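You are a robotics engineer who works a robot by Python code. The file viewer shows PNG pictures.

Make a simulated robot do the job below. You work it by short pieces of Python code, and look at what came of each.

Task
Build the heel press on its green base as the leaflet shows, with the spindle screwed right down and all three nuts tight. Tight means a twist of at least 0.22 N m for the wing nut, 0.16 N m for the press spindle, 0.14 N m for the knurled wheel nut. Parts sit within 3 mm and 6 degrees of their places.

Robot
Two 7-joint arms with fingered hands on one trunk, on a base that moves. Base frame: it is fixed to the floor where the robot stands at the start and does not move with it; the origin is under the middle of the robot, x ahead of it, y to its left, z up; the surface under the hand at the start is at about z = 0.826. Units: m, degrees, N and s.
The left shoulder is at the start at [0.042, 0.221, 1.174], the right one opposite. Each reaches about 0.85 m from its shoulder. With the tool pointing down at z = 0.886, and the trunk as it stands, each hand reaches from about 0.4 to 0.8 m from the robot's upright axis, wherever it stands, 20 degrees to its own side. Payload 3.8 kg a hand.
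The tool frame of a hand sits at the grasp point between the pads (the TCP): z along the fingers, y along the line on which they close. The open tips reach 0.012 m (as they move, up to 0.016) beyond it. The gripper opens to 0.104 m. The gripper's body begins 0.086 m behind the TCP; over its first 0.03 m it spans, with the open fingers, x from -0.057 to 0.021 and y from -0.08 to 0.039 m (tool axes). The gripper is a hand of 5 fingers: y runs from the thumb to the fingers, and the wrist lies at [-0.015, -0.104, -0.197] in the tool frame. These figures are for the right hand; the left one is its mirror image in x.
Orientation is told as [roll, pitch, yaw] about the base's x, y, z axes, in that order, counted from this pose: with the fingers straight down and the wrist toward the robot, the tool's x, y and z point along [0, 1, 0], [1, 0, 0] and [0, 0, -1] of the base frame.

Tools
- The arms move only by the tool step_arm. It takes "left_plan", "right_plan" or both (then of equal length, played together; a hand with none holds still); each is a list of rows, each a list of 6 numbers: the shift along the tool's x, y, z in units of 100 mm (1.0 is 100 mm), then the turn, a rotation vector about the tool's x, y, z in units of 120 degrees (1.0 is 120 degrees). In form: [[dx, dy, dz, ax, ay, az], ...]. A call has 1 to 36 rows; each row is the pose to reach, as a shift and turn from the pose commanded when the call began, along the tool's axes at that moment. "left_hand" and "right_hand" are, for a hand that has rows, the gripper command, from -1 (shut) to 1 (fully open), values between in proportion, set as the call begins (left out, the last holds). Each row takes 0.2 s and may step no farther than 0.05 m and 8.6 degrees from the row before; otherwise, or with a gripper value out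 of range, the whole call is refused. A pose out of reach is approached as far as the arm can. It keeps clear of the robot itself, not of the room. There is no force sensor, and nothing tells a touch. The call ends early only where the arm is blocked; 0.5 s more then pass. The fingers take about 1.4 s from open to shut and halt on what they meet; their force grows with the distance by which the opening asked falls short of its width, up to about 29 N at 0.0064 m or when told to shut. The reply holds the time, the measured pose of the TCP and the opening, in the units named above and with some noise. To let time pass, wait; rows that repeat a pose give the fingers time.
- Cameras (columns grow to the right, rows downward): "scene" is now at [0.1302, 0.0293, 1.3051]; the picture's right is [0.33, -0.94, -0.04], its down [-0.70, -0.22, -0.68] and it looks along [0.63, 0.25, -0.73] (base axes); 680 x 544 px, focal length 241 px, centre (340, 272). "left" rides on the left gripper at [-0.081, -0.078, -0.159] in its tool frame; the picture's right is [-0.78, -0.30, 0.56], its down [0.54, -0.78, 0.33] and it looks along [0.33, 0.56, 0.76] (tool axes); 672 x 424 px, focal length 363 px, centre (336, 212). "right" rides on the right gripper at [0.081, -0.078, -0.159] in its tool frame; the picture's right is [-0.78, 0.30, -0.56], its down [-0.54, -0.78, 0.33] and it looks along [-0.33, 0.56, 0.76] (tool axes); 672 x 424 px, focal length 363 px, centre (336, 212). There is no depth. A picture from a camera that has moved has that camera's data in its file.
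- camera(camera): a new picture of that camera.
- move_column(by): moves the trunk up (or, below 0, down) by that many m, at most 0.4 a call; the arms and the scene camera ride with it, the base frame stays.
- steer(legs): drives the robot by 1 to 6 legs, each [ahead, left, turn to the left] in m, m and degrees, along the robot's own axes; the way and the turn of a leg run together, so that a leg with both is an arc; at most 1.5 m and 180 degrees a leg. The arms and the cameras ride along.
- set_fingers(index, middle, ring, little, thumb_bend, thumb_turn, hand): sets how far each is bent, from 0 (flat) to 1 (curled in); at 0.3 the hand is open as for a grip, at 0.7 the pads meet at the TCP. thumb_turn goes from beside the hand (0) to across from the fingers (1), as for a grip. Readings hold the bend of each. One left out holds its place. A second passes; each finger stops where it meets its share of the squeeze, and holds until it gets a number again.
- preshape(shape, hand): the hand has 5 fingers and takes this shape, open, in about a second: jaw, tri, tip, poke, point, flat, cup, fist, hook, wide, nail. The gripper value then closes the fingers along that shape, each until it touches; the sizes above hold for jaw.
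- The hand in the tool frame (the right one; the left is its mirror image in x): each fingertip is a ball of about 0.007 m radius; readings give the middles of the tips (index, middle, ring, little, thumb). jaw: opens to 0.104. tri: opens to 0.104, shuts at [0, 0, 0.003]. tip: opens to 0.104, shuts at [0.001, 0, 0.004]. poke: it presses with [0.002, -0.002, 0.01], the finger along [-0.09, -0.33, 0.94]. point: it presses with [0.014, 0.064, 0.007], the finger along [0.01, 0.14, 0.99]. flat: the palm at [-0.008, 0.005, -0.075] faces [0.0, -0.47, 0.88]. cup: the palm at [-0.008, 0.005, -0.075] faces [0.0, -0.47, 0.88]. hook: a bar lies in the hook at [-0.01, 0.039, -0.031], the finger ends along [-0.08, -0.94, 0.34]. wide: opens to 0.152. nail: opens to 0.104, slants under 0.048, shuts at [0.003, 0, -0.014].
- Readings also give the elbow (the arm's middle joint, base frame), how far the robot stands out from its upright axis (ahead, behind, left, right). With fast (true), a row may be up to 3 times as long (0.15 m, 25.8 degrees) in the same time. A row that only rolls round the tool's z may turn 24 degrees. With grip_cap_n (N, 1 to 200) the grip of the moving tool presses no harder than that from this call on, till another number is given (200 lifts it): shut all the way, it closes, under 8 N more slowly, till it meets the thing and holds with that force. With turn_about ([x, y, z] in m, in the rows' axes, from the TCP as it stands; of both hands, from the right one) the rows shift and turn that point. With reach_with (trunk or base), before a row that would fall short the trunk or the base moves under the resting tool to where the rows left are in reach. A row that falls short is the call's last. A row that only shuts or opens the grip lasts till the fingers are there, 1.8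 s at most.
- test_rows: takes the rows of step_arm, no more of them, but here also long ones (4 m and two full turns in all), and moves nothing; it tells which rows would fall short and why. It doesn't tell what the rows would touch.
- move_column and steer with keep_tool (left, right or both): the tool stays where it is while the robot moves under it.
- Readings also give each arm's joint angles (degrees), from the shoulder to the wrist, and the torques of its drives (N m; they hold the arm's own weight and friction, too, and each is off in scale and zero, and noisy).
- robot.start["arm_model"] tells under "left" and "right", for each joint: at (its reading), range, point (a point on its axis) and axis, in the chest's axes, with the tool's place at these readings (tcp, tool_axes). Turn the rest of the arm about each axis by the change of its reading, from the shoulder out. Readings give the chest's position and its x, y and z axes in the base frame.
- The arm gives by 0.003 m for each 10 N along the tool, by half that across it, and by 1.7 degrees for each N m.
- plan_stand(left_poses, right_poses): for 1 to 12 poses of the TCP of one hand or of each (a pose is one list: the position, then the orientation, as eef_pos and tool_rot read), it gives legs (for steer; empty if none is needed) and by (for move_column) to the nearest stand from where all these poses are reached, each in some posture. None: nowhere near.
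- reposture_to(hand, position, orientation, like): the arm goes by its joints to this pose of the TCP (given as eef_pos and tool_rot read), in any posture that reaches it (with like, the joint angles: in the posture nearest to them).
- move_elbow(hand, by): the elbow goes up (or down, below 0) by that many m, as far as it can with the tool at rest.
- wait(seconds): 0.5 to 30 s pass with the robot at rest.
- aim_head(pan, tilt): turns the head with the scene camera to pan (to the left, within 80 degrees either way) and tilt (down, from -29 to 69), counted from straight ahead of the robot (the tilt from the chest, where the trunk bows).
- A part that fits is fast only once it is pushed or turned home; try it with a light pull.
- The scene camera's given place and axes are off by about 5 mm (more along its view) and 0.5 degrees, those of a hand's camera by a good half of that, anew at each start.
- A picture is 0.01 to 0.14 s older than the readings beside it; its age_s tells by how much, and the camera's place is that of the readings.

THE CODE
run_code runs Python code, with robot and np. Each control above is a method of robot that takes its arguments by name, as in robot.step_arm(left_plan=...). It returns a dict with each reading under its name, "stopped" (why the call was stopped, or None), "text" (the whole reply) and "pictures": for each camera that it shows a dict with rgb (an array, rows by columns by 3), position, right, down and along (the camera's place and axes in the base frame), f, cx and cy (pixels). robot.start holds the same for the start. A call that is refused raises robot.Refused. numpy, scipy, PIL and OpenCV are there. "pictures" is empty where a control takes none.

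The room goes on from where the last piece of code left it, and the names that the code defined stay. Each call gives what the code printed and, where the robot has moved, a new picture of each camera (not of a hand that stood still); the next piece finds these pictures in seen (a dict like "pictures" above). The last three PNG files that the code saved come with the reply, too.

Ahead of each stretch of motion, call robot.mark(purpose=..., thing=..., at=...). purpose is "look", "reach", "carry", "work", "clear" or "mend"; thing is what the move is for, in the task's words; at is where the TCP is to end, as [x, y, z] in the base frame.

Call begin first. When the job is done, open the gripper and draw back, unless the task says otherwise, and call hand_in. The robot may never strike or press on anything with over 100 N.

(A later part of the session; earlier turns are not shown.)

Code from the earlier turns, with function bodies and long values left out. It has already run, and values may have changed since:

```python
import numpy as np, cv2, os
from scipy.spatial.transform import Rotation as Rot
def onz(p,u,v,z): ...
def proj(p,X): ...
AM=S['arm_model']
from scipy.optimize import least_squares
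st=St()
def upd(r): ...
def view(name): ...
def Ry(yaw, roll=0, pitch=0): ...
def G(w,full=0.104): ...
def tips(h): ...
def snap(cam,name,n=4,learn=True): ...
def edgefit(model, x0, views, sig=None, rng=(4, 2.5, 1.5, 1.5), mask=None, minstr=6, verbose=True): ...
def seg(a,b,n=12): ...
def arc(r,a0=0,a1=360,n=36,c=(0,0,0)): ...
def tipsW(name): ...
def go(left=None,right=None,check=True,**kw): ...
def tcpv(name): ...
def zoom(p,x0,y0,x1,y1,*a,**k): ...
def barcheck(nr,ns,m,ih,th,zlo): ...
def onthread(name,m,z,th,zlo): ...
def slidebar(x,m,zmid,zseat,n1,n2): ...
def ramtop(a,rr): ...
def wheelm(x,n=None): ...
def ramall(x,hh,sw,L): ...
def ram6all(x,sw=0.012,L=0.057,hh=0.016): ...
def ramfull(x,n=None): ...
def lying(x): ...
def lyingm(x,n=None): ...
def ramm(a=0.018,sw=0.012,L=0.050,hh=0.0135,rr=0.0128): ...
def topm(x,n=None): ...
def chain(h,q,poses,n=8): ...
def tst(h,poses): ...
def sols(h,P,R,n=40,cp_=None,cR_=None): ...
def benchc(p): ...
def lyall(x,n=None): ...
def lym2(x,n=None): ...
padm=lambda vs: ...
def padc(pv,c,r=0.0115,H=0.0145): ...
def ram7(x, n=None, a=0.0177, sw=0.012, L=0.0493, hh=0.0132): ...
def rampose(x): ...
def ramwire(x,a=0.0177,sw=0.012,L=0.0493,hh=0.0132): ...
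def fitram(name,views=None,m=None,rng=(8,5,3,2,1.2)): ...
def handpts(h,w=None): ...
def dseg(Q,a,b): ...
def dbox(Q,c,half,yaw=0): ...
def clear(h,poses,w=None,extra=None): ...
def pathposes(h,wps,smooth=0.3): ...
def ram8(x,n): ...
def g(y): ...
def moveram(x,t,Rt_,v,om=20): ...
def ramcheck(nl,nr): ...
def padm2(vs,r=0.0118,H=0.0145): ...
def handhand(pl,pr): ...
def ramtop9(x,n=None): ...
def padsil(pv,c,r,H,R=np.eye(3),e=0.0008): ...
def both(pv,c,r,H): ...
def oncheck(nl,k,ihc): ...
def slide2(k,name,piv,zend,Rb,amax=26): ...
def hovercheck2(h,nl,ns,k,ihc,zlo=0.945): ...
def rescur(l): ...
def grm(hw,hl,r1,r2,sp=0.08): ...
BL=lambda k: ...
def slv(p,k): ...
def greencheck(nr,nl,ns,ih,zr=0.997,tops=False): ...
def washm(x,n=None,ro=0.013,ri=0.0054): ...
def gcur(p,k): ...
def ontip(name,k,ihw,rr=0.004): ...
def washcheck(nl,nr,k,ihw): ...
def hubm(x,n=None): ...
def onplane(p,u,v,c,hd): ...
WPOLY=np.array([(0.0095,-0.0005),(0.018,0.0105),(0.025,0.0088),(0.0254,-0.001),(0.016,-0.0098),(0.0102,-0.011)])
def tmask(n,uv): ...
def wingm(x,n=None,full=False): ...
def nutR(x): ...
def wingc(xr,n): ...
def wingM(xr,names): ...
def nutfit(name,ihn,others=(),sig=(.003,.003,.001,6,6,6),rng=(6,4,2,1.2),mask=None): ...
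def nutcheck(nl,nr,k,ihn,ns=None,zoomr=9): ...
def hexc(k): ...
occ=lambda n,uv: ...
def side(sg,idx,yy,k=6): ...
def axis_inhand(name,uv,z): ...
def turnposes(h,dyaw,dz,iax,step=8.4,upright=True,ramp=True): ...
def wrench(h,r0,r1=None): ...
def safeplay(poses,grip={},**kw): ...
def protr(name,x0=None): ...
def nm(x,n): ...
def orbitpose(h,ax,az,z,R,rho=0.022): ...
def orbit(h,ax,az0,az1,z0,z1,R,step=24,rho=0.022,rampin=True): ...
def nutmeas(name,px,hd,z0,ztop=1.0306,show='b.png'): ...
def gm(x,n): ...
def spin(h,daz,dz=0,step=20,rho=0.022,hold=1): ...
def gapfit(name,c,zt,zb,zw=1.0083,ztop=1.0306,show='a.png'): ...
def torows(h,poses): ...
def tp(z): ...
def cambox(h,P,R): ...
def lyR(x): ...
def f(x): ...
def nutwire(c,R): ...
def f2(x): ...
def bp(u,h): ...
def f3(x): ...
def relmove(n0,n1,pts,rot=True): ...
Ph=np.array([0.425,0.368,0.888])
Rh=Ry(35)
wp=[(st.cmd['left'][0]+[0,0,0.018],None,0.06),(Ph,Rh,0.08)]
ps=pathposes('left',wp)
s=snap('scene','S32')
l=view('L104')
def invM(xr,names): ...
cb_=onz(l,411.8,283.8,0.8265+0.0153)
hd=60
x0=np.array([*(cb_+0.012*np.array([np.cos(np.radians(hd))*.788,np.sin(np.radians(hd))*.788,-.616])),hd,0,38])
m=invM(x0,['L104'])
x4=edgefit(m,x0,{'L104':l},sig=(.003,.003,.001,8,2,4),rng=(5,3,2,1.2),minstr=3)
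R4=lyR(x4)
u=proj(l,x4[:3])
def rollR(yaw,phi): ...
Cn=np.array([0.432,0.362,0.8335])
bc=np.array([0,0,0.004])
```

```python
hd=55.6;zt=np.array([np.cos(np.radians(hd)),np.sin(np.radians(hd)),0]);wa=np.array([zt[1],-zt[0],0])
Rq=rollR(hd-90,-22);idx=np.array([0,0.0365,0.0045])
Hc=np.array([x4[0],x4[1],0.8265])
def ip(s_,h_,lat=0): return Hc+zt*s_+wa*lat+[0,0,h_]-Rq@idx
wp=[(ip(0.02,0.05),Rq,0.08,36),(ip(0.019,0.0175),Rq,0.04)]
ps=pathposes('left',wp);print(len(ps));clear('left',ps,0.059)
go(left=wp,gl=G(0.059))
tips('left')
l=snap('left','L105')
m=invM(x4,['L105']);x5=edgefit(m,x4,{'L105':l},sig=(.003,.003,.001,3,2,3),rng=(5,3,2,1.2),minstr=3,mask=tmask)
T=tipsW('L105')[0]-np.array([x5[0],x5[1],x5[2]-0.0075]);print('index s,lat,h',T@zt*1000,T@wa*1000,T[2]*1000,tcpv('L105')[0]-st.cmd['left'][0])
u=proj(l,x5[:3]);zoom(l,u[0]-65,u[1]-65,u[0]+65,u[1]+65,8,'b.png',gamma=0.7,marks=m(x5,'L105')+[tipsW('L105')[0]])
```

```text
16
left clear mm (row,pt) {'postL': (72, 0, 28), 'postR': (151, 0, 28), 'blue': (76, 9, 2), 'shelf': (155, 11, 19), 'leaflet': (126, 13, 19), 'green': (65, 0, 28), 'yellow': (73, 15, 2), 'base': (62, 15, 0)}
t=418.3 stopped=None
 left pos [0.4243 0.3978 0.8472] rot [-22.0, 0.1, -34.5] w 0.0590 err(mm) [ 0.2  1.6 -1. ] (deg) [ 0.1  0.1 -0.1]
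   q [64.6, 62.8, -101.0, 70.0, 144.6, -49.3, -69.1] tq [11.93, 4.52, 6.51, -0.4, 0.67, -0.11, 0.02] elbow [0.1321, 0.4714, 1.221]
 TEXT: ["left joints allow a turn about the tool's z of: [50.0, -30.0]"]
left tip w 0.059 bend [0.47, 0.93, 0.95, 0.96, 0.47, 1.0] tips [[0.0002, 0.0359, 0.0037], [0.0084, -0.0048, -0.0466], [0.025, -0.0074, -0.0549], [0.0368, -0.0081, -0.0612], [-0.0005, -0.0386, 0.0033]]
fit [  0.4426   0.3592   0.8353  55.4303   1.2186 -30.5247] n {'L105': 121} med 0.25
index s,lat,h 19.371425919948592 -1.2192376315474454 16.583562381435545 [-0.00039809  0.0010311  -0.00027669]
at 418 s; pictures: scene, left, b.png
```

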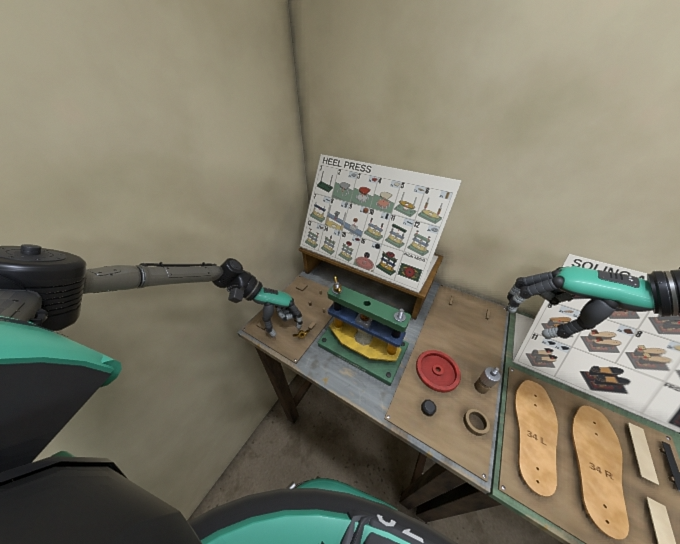

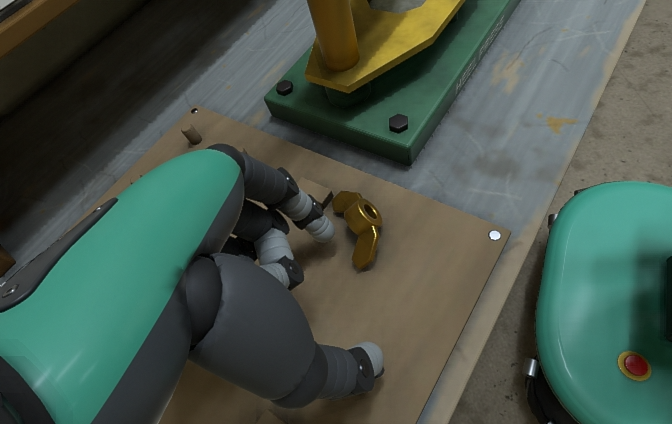

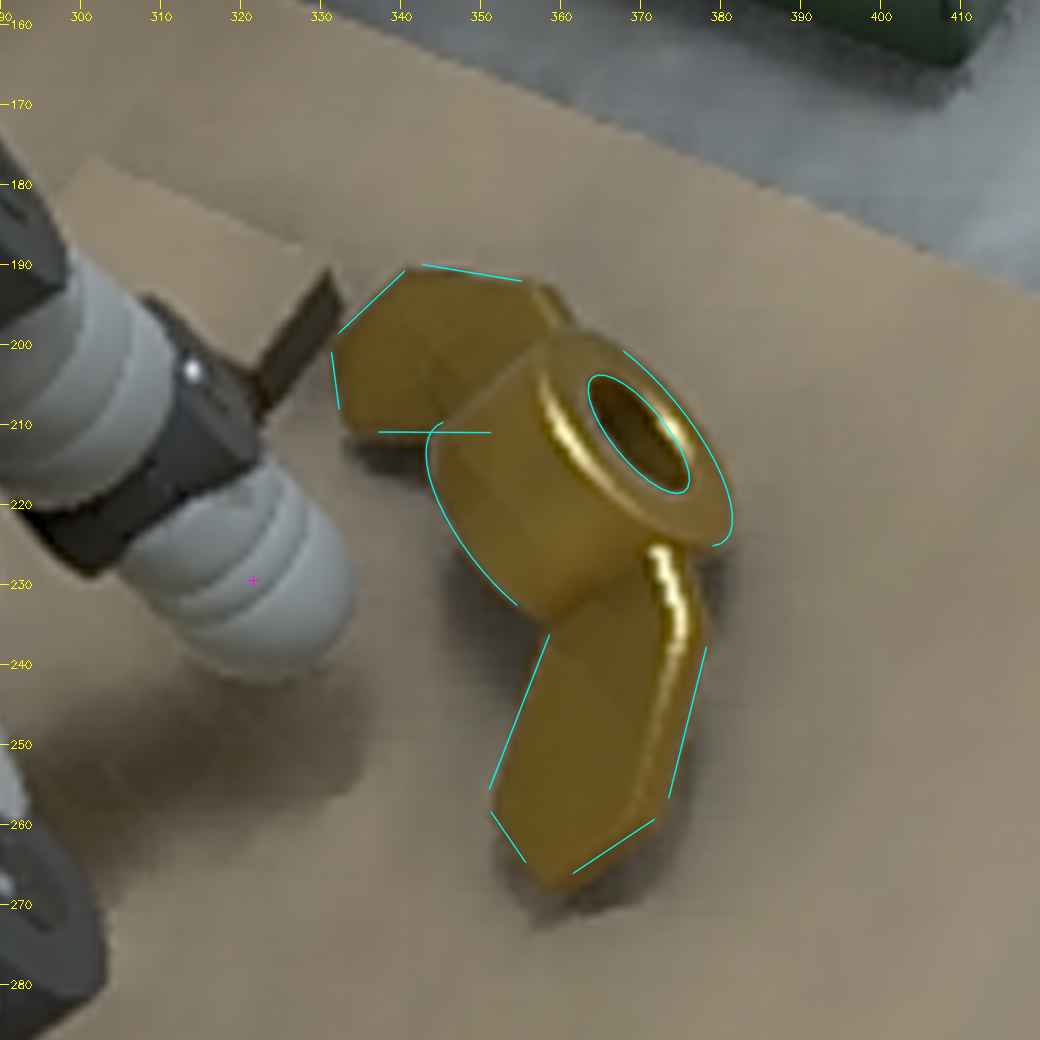

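```python
Pq=st.cmd['left'][0].copy()
p1=Pq-zt*0.005+wa*0.0012+[0,0,0.0005];p2=Pq-zt*0.0188+wa*0.0012+[0,0,0.0015]
p3=p2+zt*0.003+[0,0,0.007];p4=p2+wa*0.0372-zt*0.002+[0,0,0.009]
go(left=[(p1,None,0.02),(p2,None,0.014),(p2+[0,0,0.0003],None,0.002),(p3,None,0.03),(p4,None,0.05)],smooth=0.2)
l=snap('left','L106')
u=proj(l,np.array([0.44,0.354,0.836]));zoom(l,u[0]-75,u[1]-75,u[0]+75,u[1]+75,7,'b.png',gamma=0.7,marks=list(tipsW('L106')[[0,4]]))
s=snap('scene','S33');zoom(s,275,310,325,355,20,'a.png',gamma=0.8)
```

```text
t=421.4 stopped=None
 left pos [0.4428 0.3577 0.8587] rot [-22.0, 0.1, -34.5] w 0.0590 err(mm) [-1.2  0.4  0. ] (deg) [ 0.1  0.1 -0.1]
   q [66.4, 61.4, -101.0, 75.6, 139.9, -45.1, -61.3] tq [12.11, 3.81, 7.24, -0.46, 0.68, 0.04, 0.04] elbow [0.1371, 0.4724, 1.2215]
 TEXT: ["left joints allow a turn about the tool's z of: [60.0, -30.0]"]
at 421 s; pictures: scene, left, b.png, a.png
```

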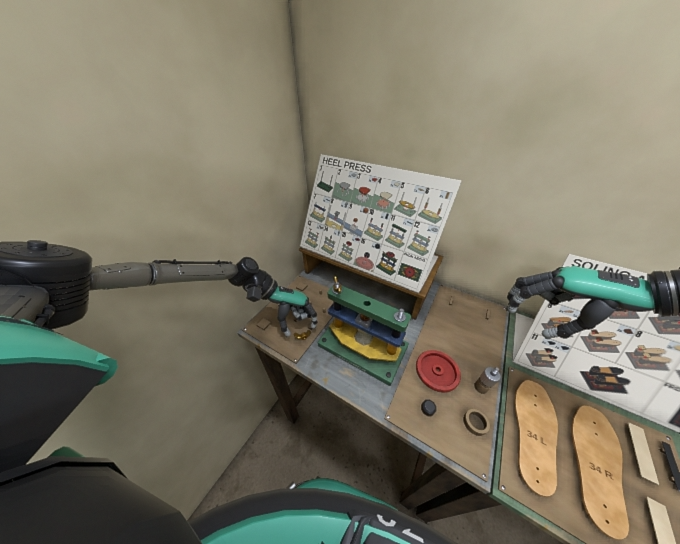

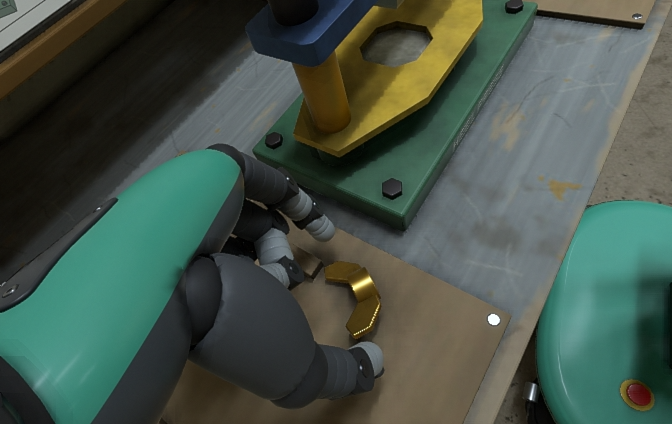

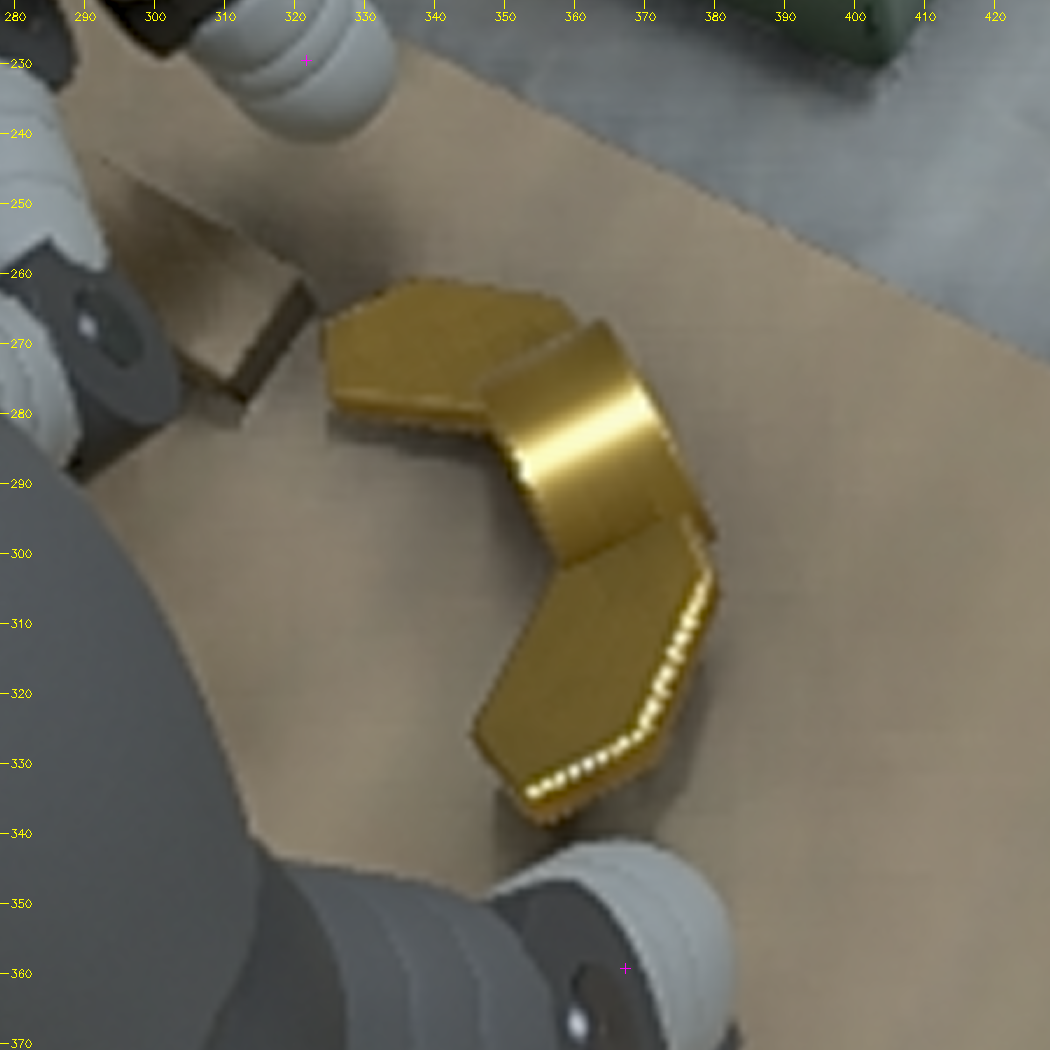

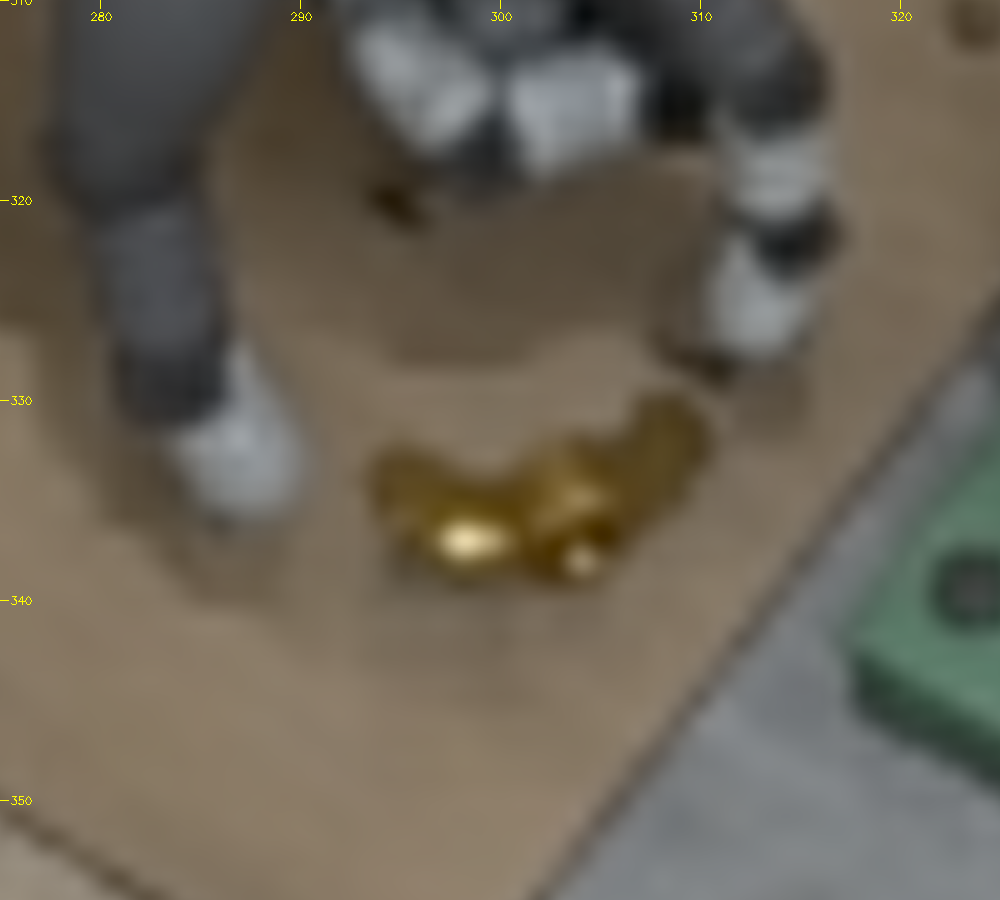

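```python
def lyM(xr,names):
    R=lyR(xr);cs={}
    for n in names:
        cam=R.T@(view(n)['position']-np.array(xr[:3]));sy=np.sign(cam[1]);a0=0 if sy>0 else 180
        c=[arc(0.0099,a0+35,a0+145,14,c=(0,0,-0.012)),arc(0.0099,a0+35,a0+145,14)]
        for sg in (1,-1):
            c.append(seg([sg*0.0098,sy*0.0017,-0.001],[sg*0.0098,sy*0.0017,-0.010],6))
            for i,k in ((0,8),(1,6),(2,6),(3,8)):
                a,b=WPOLY[i],WPOLY[i+1];d=(b-a)/np.linalg.norm(b-a)*0.001
                nrm=np.array([-sg*d[1],0,d[0]]);m_=np.array([sg*(a[0]+b[0])/2,0,(a[1]+b[1])/2]);vis=nrm@(cam-m_)>0
                yy=-sy*0.0017 if vis else sy*0.0017
                c.append(seg([sg*(a+d)[0],yy,(a+d)[1]],[sg*(b-d)[0],yy,(b-d)[1]],k))
        cs[n]=c
    return lambda x,n:[q@lyR(x).T+np.array(x[:3]) for q in cs[n]]
l=view('L106')
ob4=[((18,10.5),(325,277),1),((25,8.8),(324,267),1),((25.4,-1),(337,261),1),((16,-9.8),(357,264),1),((9.9,-0.3),(346.5,277),1),((9.9,-0.3),(358.5,302),-1),((18,10.5),(345.3,326),-1),((25,8.8),(353,334.5),-1),((25.4,-1),(369,326),-1),((16,-9.8),(378.5,303),-1)]
def f4(x):
    R=lyR(x);sy=np.sign(R[2,1]);o=[]
    for (r_,z_),uv,sg in ob4: o+=list(proj(l,np.array(x[:3])+R@np.array([sg*r_,sy*1.7,z_])/1000)-uv)
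    return np.r_[o,(x[2]-0.8365)/0.001,x[5]/3]
sol=least_squares(f4,[0.44,0.354,0.8365,55,0,0],x_scale=[.001,.001,.001,1,1,1]);x6=sol.x;print(np.round(x6,4),np.round(sol.fun,1))
m=lyM(x6,['L106']);x6=edgefit(m,x6,{'L106':l},sig=(.002,.002,.001,4,6,1),rng=(2,1.2),minstr=3);R6=lyR(x6)
for sg in (1,-1): print(np.round(x6[:3]+R6@[sg*0.0252,0,0.004],4))
u=proj(l,x6[:3]);zoom(l,u[0]-60,u[1]-60,u[0]+60,u[1]+60,8,'b.png',gamma=0.7,marks=m(x6,'L106'))
zoom(view('S33'),275,310,325,355,20,'a.png',gamma=0.8,marks=nutwire(x6[:3],R6))
print([np.round(onz(l,*uv,0.835),4) for uv in [(321,260.5),(310.7,274.5)]],np.round(tipsW('L106')[[0,4]],4),tcpv('L106')[0]-st.cmd['left'][0])
```

```text
[ 0.442   0.3525  0.8366 61.7688 17.4203 -0.6943] [-0.1 -0.   0.1  0.8  1.2 -1.1 -0.6 -0.7 -0.9  0.9 -0.5  1.4 -0.2 -1.2
 -0.2 -0.3  1.3 -0.3 -0.2  0.5  0.1 -0.2]
fit [ 0.4433  0.3516  0.8337 61.7802 17.4626  2.9711] n {'L106': 88} med 0.40
[0.4664 0.3438 0.8263]
[0.4241 0.3665 0.8415]
[array([0.4701, 0.347 , 0.835 ]), array([0.4698, 0.3574, 0.835 ])] [[0.4727 0.3354 0.8537]
 [0.4109 0.3771 0.8544]] [-0.00027505 -0.00061583 -0.00141271]
at 421 s; pictures: b.png, a.png
```

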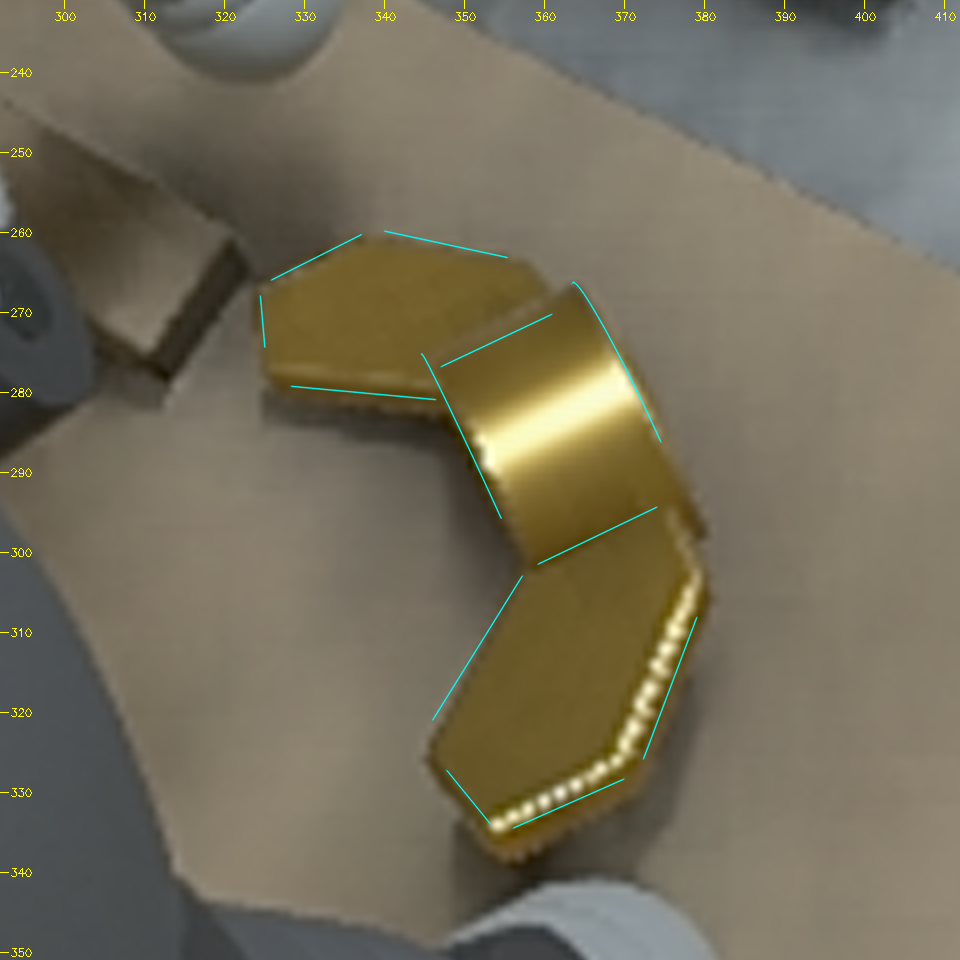

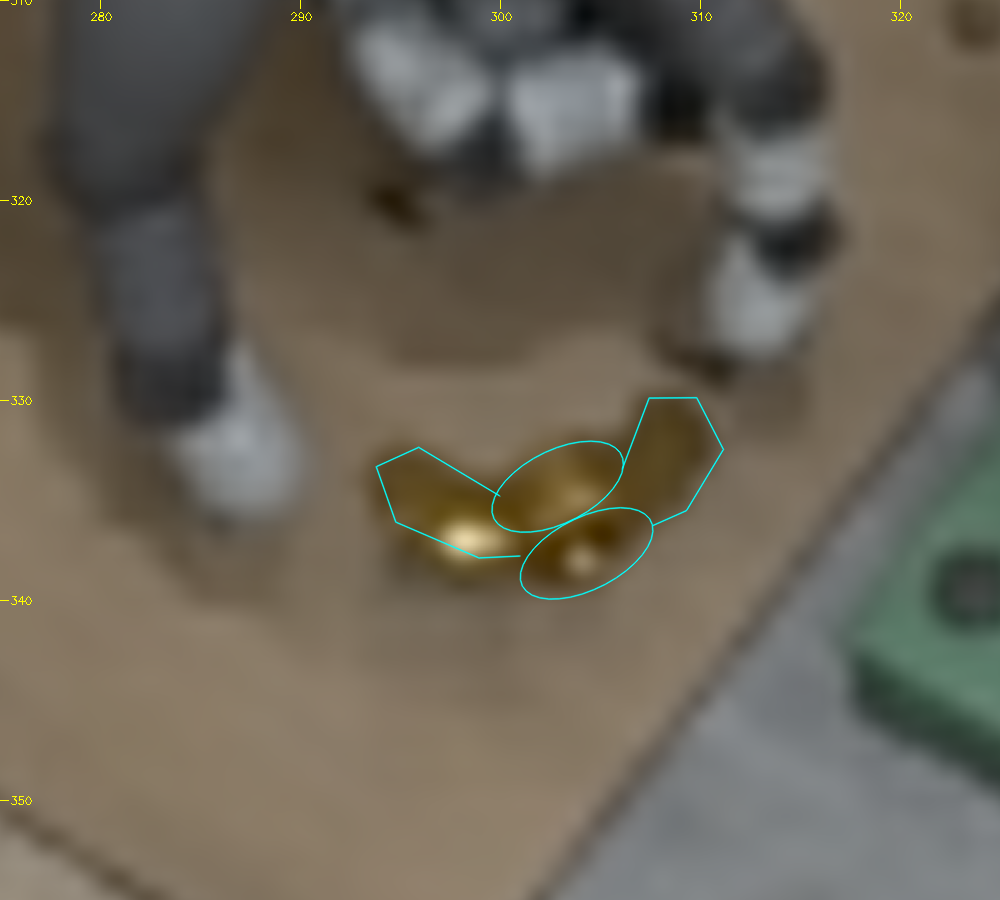

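```python
hd=61.8;zt=np.array([np.cos(np.radians(hd)),np.sin(np.radians(hd)),0]);wa=np.array([zt[1],-zt[0],0])
Rq=rollR(hd-90,-22);idx=np.array([0,0.036,0.004]);e=np.array([-0.0003,0.0003,0.0003])
Hc=np.array([0.4424,0.3522,0.8265])
def ip(s_,h_,lat=0): return Hc+zt*s_+wa*lat+[0,0,h_]-Rq@idx-e
wp=[(ip(-0.003,0.0215,0.023),Rq,0.03),(ip(-0.0034,0.0187,0.018),Rq,0.02),(ip(-0.0034,0.0187,-0.0024),Rq,0.016),(ip(-0.0034,0.0188,-0.0022),Rq,0.001),(ip(-0.002,0.0225,0.003),Rq,0.025),(ip(0.004,0.0225,0.0203),Rq,0.04)]
ps=pathposes('left',wp,0.2);print(len(ps));clear('left',ps,0.059)
go(left=wp,smooth=0.2)
l=snap('left','L107')
x7=np.array([*(Hc-wa*0.017+[0,0,0.01]),hd,0,0])
u=proj(l,x7[:3]);zoom(l,u[0]-65,u[1]-65,u[0]+65,u[1]+65,8,'b.png',gamma=0.7,marks=nutwire(x7[:3],lyR(x7))+list(tipsW('L107')[[0,4]]))
s=snap('scene','S34');zoom(s,275,310,325,355,20,'a.png',gamma=0.8,marks=nutwire(x7[:3],lyR(x7)))
```

```text
17
left clear mm (row,pt) {'postL': (50, 0, 2), 'postR': (207, 0, 1), 'blue': (42, 0, 3), 'shelf': (142, 0, 19), 'leaflet': (114, 0, 19), 'green': (69, 0, 5), 'yellow': (32, 0, 1), 'base': (25, 1, 0)}
t=425.1 stopped=None
 left pos [0.4335 0.3653 0.8522] rot [-22.1, 0.2, -28.0] w 0.0592 err(mm) [ 2.   1.1 -0.2] (deg) [0.  0.2 0.2]
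   q [65.5, 64.9, -102.4, 79.4, 141.4, -39.1, -59.3] tq [11.28, 4.6, 6.85, 0.4, 0.55, 0.05, 0.04] elbow [0.1202, 0.4732, 1.2296]
 TEXT: ["left joints allow a turn about the tool's z of: [70.0, -20.0]"]
at 425 s; pictures: scene, left, b.png, a.png
```

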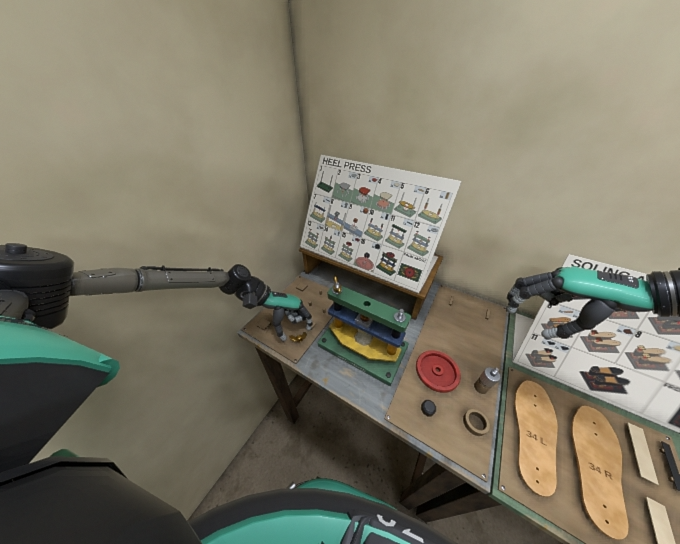

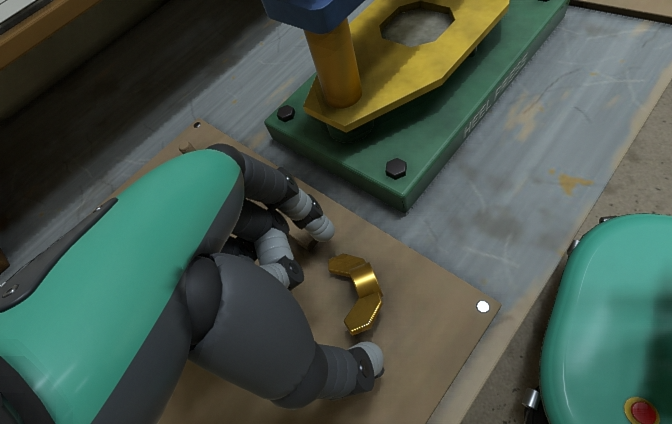

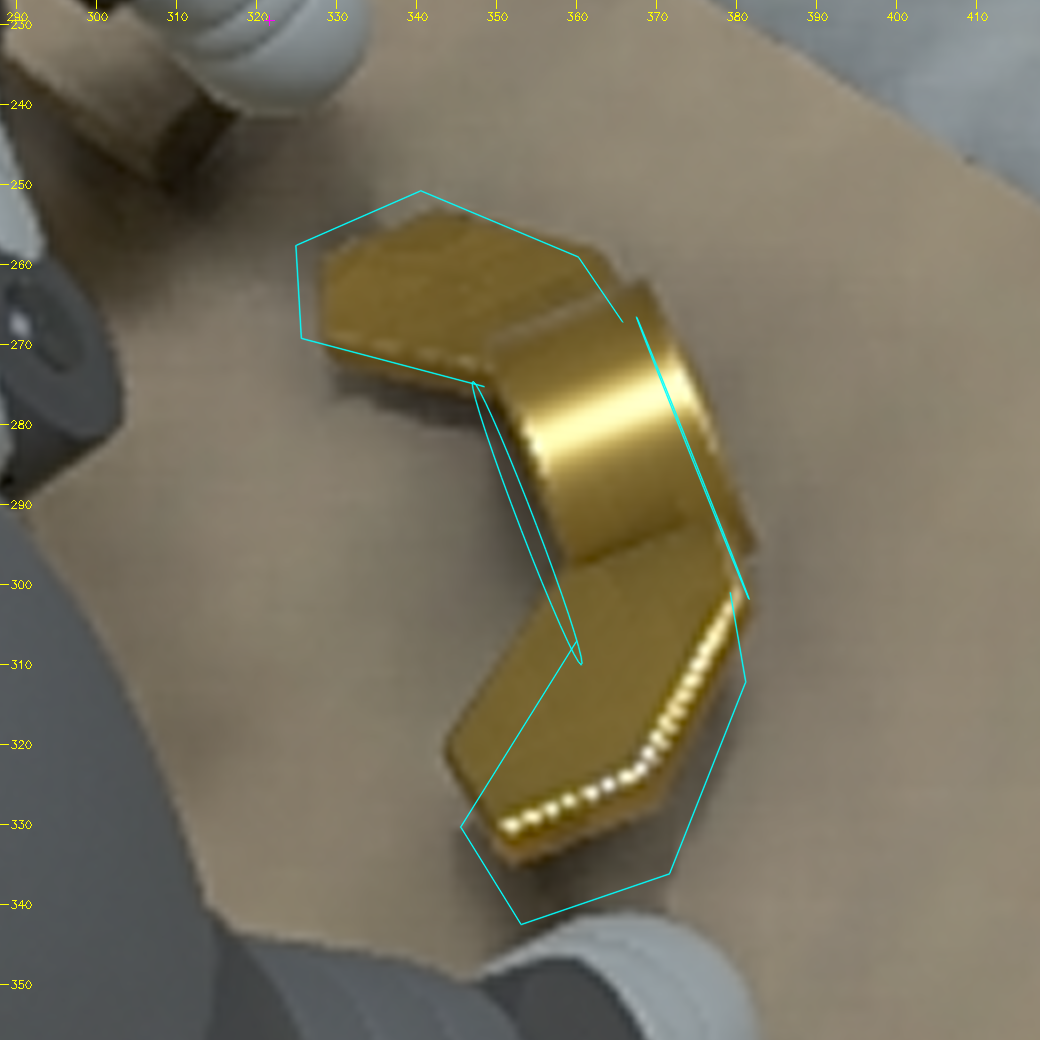

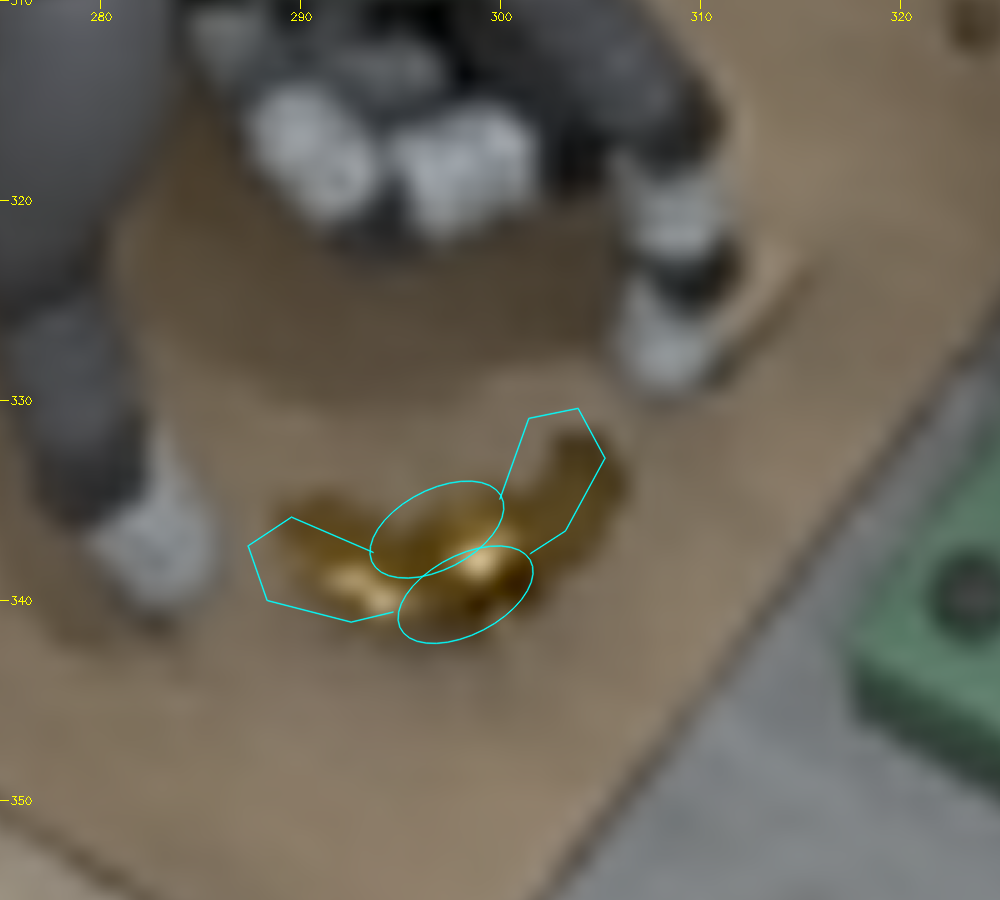

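```python
l=view('L107')
ob4=[((18,10.5),(328.7,270),1),((25,8.8),(328,259),1),((25.4,-1),(342,253.5),1),((16,-9.8),(362,258),1),((9.9,-0.3),(349.3,271),1),((9.9,-0.3),(359.3,298),-1),((18,10.5),(343.5,321),-1),((25,8.8),(350.5,330.7),-1),((25.4,-1),(368.5,323),-1),((16,-9.8),(380,300),-1)]
sol=least_squares(f4,x7,x_scale=[.001,.001,.001,1,1,1]);x7=sol.x;print(np.round(x7,4),np.round(sol.fun,1));R7=lyR(x7)
for sg in (1,-1): print(np.round(x7[:3]+R7@[sg*0.0252,0,0.004],4))
u=proj(l,x7[:3]);zoom(l,u[0]-65,u[1]-65,u[0]+65,u[1]+65,8,'b.png',gamma=0.7,marks=nutwire(x7[:3],R7)+list(tipsW('L107')[[0,4]]))
print(np.round(tipsW('L107')[[0,4]],4),tcpv('L107')[0]-st.cmd['left'][0],st.r['left_fingertips'])
```

```text
[ 0.4292  0.358   0.8368 62.8578 17.388  -1.8427] [-0.5 -0.6  0.2  0.9  1.1 -0.7 -0.8 -0.4 -0.4  0.8 -0.4  1.   0.3 -1.1
  0.1 -0.5  0.8 -0.1 -0.5  0.8  0.3 -0.6]
[0.4524 0.3506 0.8291]
[0.4096 0.3725 0.8442]
[[0.4627 0.3464 0.8477]
 [0.3968 0.3811 0.8486]] [ 0.00018156  0.00023516 -0.00111304] [[0.0002, 0.0359, 0.0037], [0.0084, -0.0048, -0.0466], [0.025, -0.0074, -0.0549], [0.0368, -0.0081, -0.0612], [-0.0005, -0.0386, 0.0033]]
at 425 s; pictures: b.png
```

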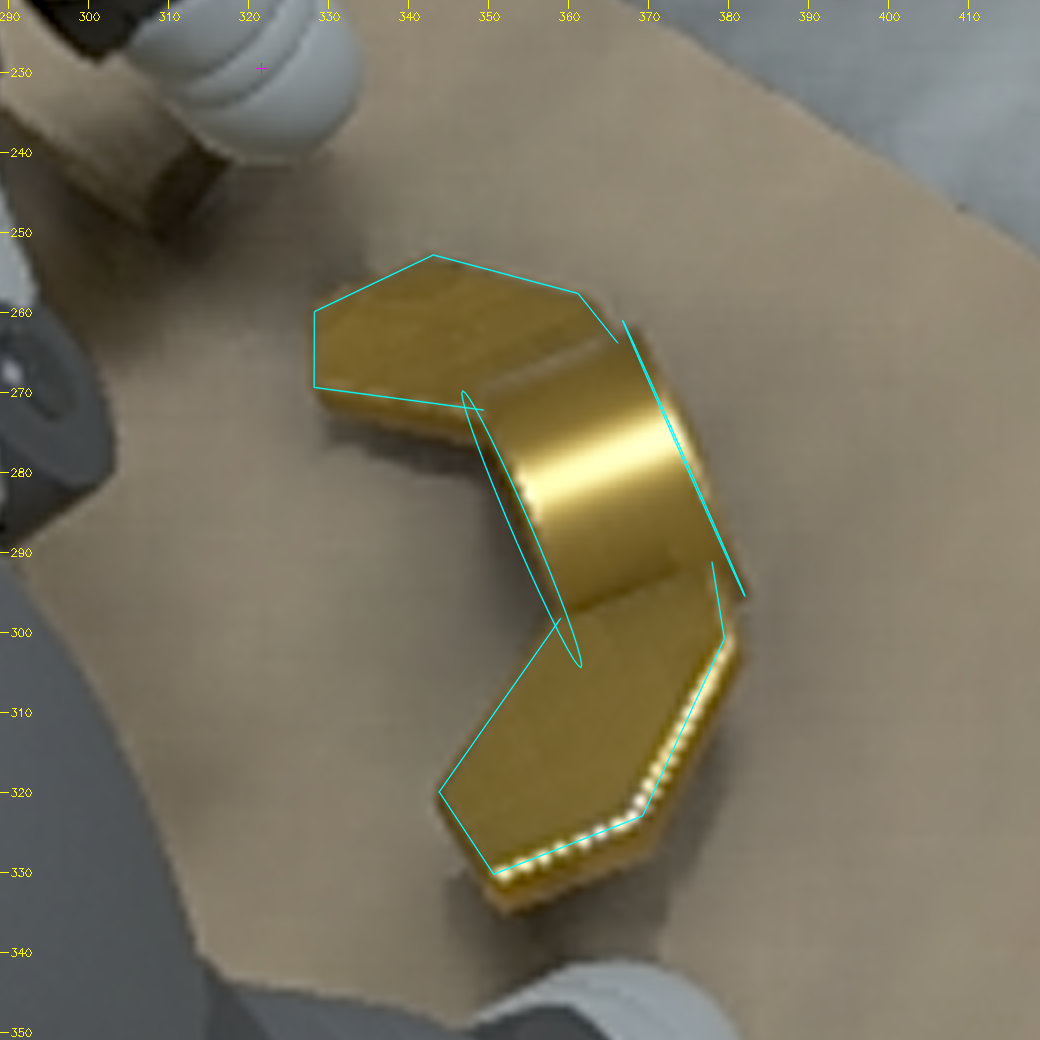

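```python
hd=62.5;zt=np.array([np.cos(np.radians(hd)),np.sin(np.radians(hd)),0]);wa=np.array([zt[1],-zt[0],0])
Rq=rollR(hd-90,-22);thb=np.array([-0.0005,-0.0386,0.0033]);e=np.array([0.0003,0.0003,-0.0003])
Hc=np.array([x7[0],x7[1],0.8265])
def tpp(s_,h_,lat): return Hc+zt*s_+wa*lat+[0,0,h_]-Rq@thb-e
wp=[(tpp(0.004,0.028,-0.034),Rq,0.03),(tpp(0.0015,0.0285,-0.0215),Rq,0.035),(tpp(0.0015,0.0192,-0.0235),Rq,0.013),(tpp(0.0015,0.0193,-0.0236),Rq,0.0006),(tpp(0.002,0.0225,-0.027),Rq,0.02),(tpp(0.004,0.0225,-0.0402),Rq,0.035)]
ps=pathposes('left',wp,0.2);print(len(ps));clear('left',ps,0.059)
go(left=wp,smooth=0.2)
l=snap('left','L108')
x8=np.array([*(Hc-wa*0.003+[0,0,0.01]),hd,0,0])
u=proj(l,x8[:3]);zoom(l,u[0]-65,u[1]-65,u[0]+65,u[1]+65,8,'b.png',gamma=0.7,marks=nutwire(x8[:3],lyR(x8))+list(tipsW('L108')[[0,4]]))
s=snap('scene','S35');zoom(s,275,310,325,355,20,'a.png',gamma=0.8,marks=nutwire(x8[:3],lyR(x8)))
```

```text
13
left clear mm (row,pt) {'postL': (48, 4, 2), 'postR': (205, 4, 0), 'blue': (41, 3, 3), 'shelf': (144, 3, 18), 'leaflet': (115, 4, 19), 'green': (68, 3, 5), 'yellow': (30, 4, 1), 'base': (21, 7, 0)}
t=428.1 stopped=None
 left pos [0.4303 0.3643 0.8524] rot [-22.0, 0.3, -27.6] w 0.0591 err(mm) [0.2 0.8 0.2] (deg) [ 0.1  0.3 -0.1]
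   q [64.7, 65.8, -101.3, 80.6, 140.4, -38.5, -58.3] tq [11.59, 4.96, 7.15, 0.25, 0.7, -0.11, 0.0] elbow [0.1146, 0.4775, 1.2301]
 TEXT: ["left joints allow a turn about the tool's z of: [70.0, -20.0]"]
at 428 s; pictures: scene, b.png, a.png
```

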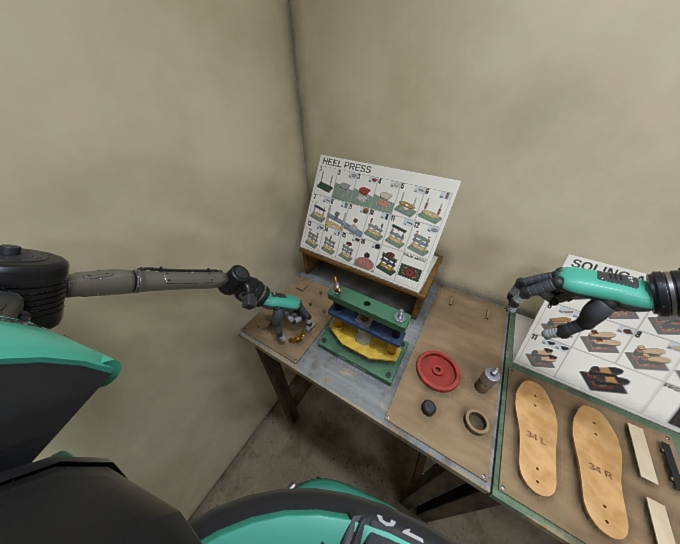

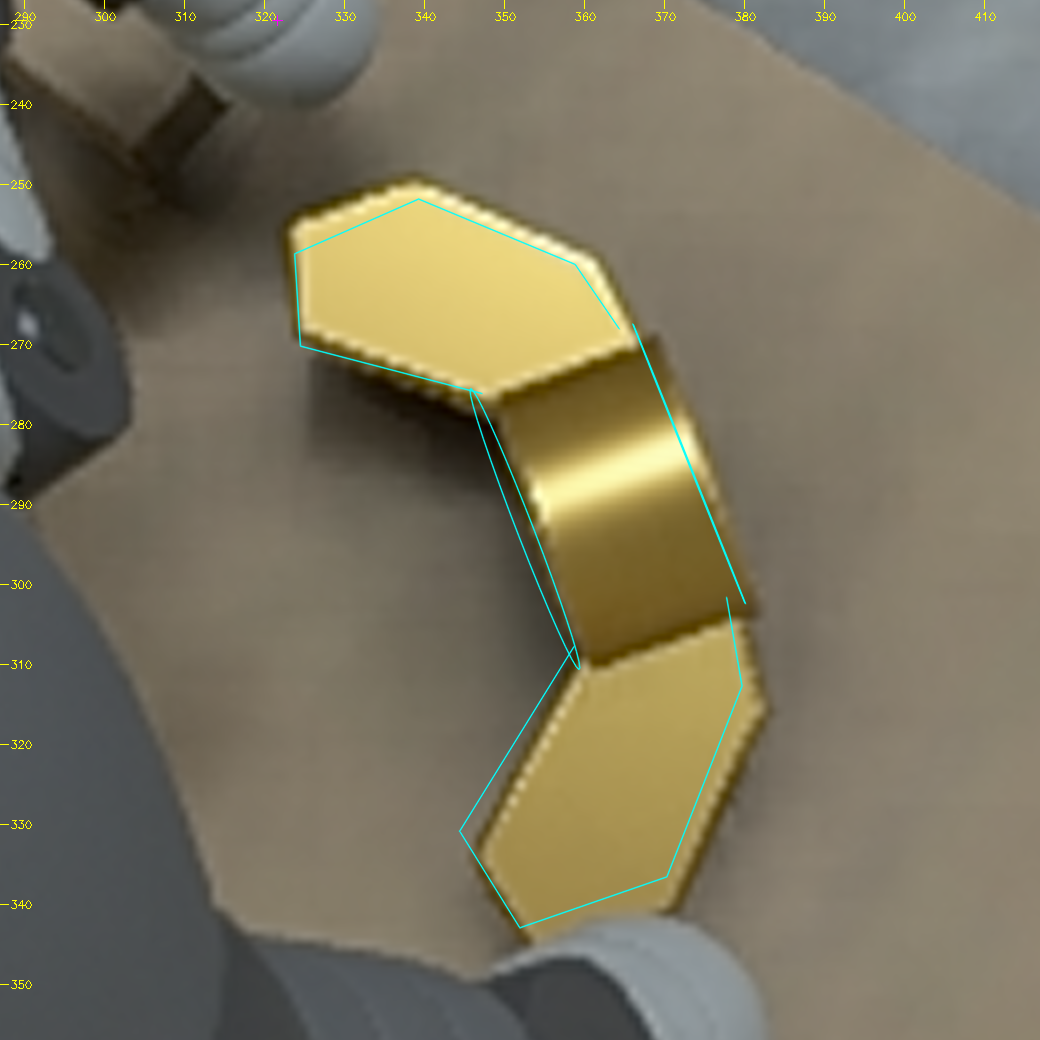

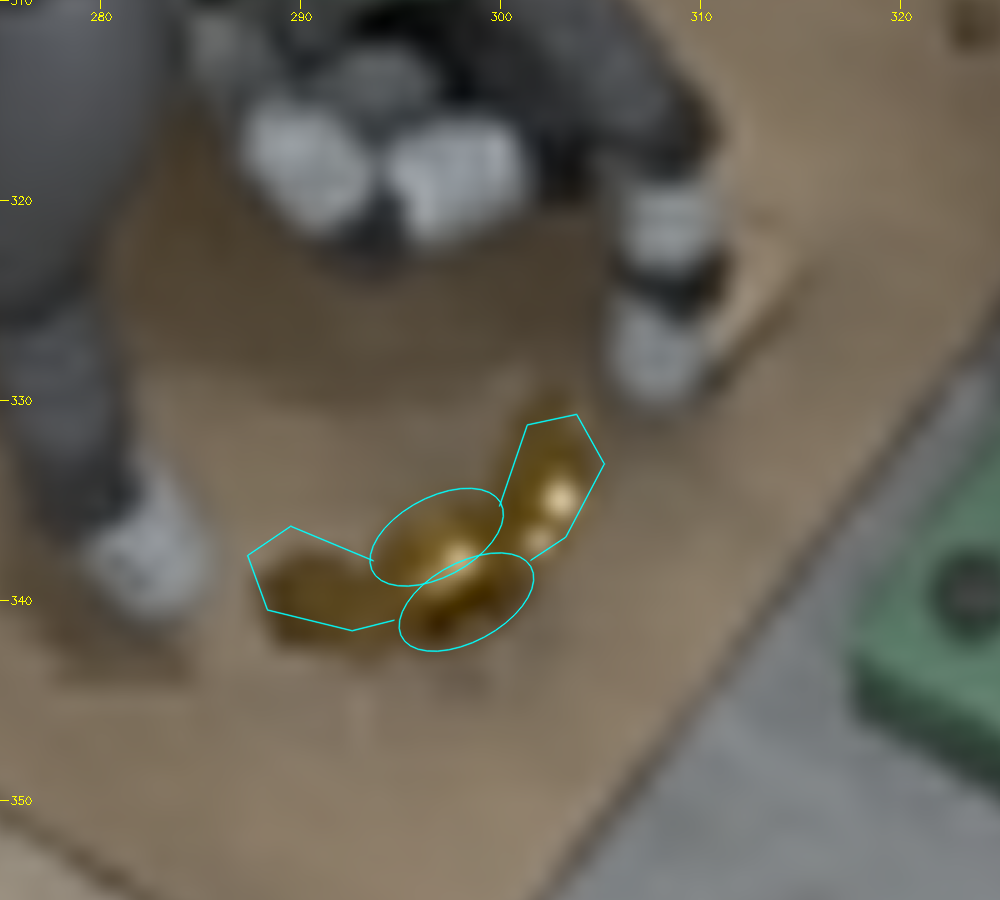

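```python
l=view('L108')
ob4=[((18,10.5),(324,268.5),1),((25,8.8),(322.7,255.3),1),((25.4,-1),(339,249.5),1),((16,-9.8),(361.5,259),1),((9.9,-0.3),(348,277),1),((10,-11),(366.7,270),1),((9.9,-0.3),(359.7,310.7),-1),((10,-11),(379.3,304.3),-1),((18,10.5),(346.5,334),-1),((25.4,-1),(371.5,340.5),-1),((16,-9.8),(382.5,315.5),-1)]
sol=least_squares(f4,x8,x_scale=[.001,.001,.001,1,1,1]);x8=sol.x;print(np.round(x8,4),np.round(sol.fun,1));R8=lyR(x8)
for sg in (1,-1): print(np.round(x8[:3]+R8@[sg*0.0252,0,0.004],4))
u=proj(l,x8[:3]);zoom(l,u[0]-65,u[1]-65,u[0]+65,u[1]+65,8,'b.png',gamma=0.7,marks=nutwire(x8[:3],R8)+list(tipsW('L108')[[0,4]]))
zoom(view('S35'),275,310,325,355,20,'a.png',gamma=0.8,marks=nutwire(x8[:3],R8)+list(tipsW('L108')[[0,4]]))
print(np.round(tipsW('L108')[[0,4]],4),tcpv('L108')[0]-st.cmd['left'][0],st.r['left_fingertips'])
```

```text
[  0.4256   0.3593   0.8366  60.8856 -19.9201   1.0202] [ 0.4  0.2  0.5  0.4  0.5 -0.6 -1.2  0.4 -0.2 -1.  -0.5 -0.9  0.8  0.8
  0.2  0.5  0.1 -0.5  0.6 -0.5 -1.1  1.1  0.1  0.3]
[0.4483 0.3513 0.8453]
[0.4069 0.3744 0.8281]
[[0.4612 0.3453 0.8491]
 [0.3949 0.3794 0.85  ]] [-0.00014704 -0.00047816  0.00052216] [[0.0002, 0.0359, 0.0037], [0.0084, -0.0048, -0.0466], [0.025, -0.0074, -0.0549], [0.0368, -0.0081, -0.0612], [-0.0005, -0.0386, 0.0033]]
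at 428 s; pictures: b.png, a.png
```

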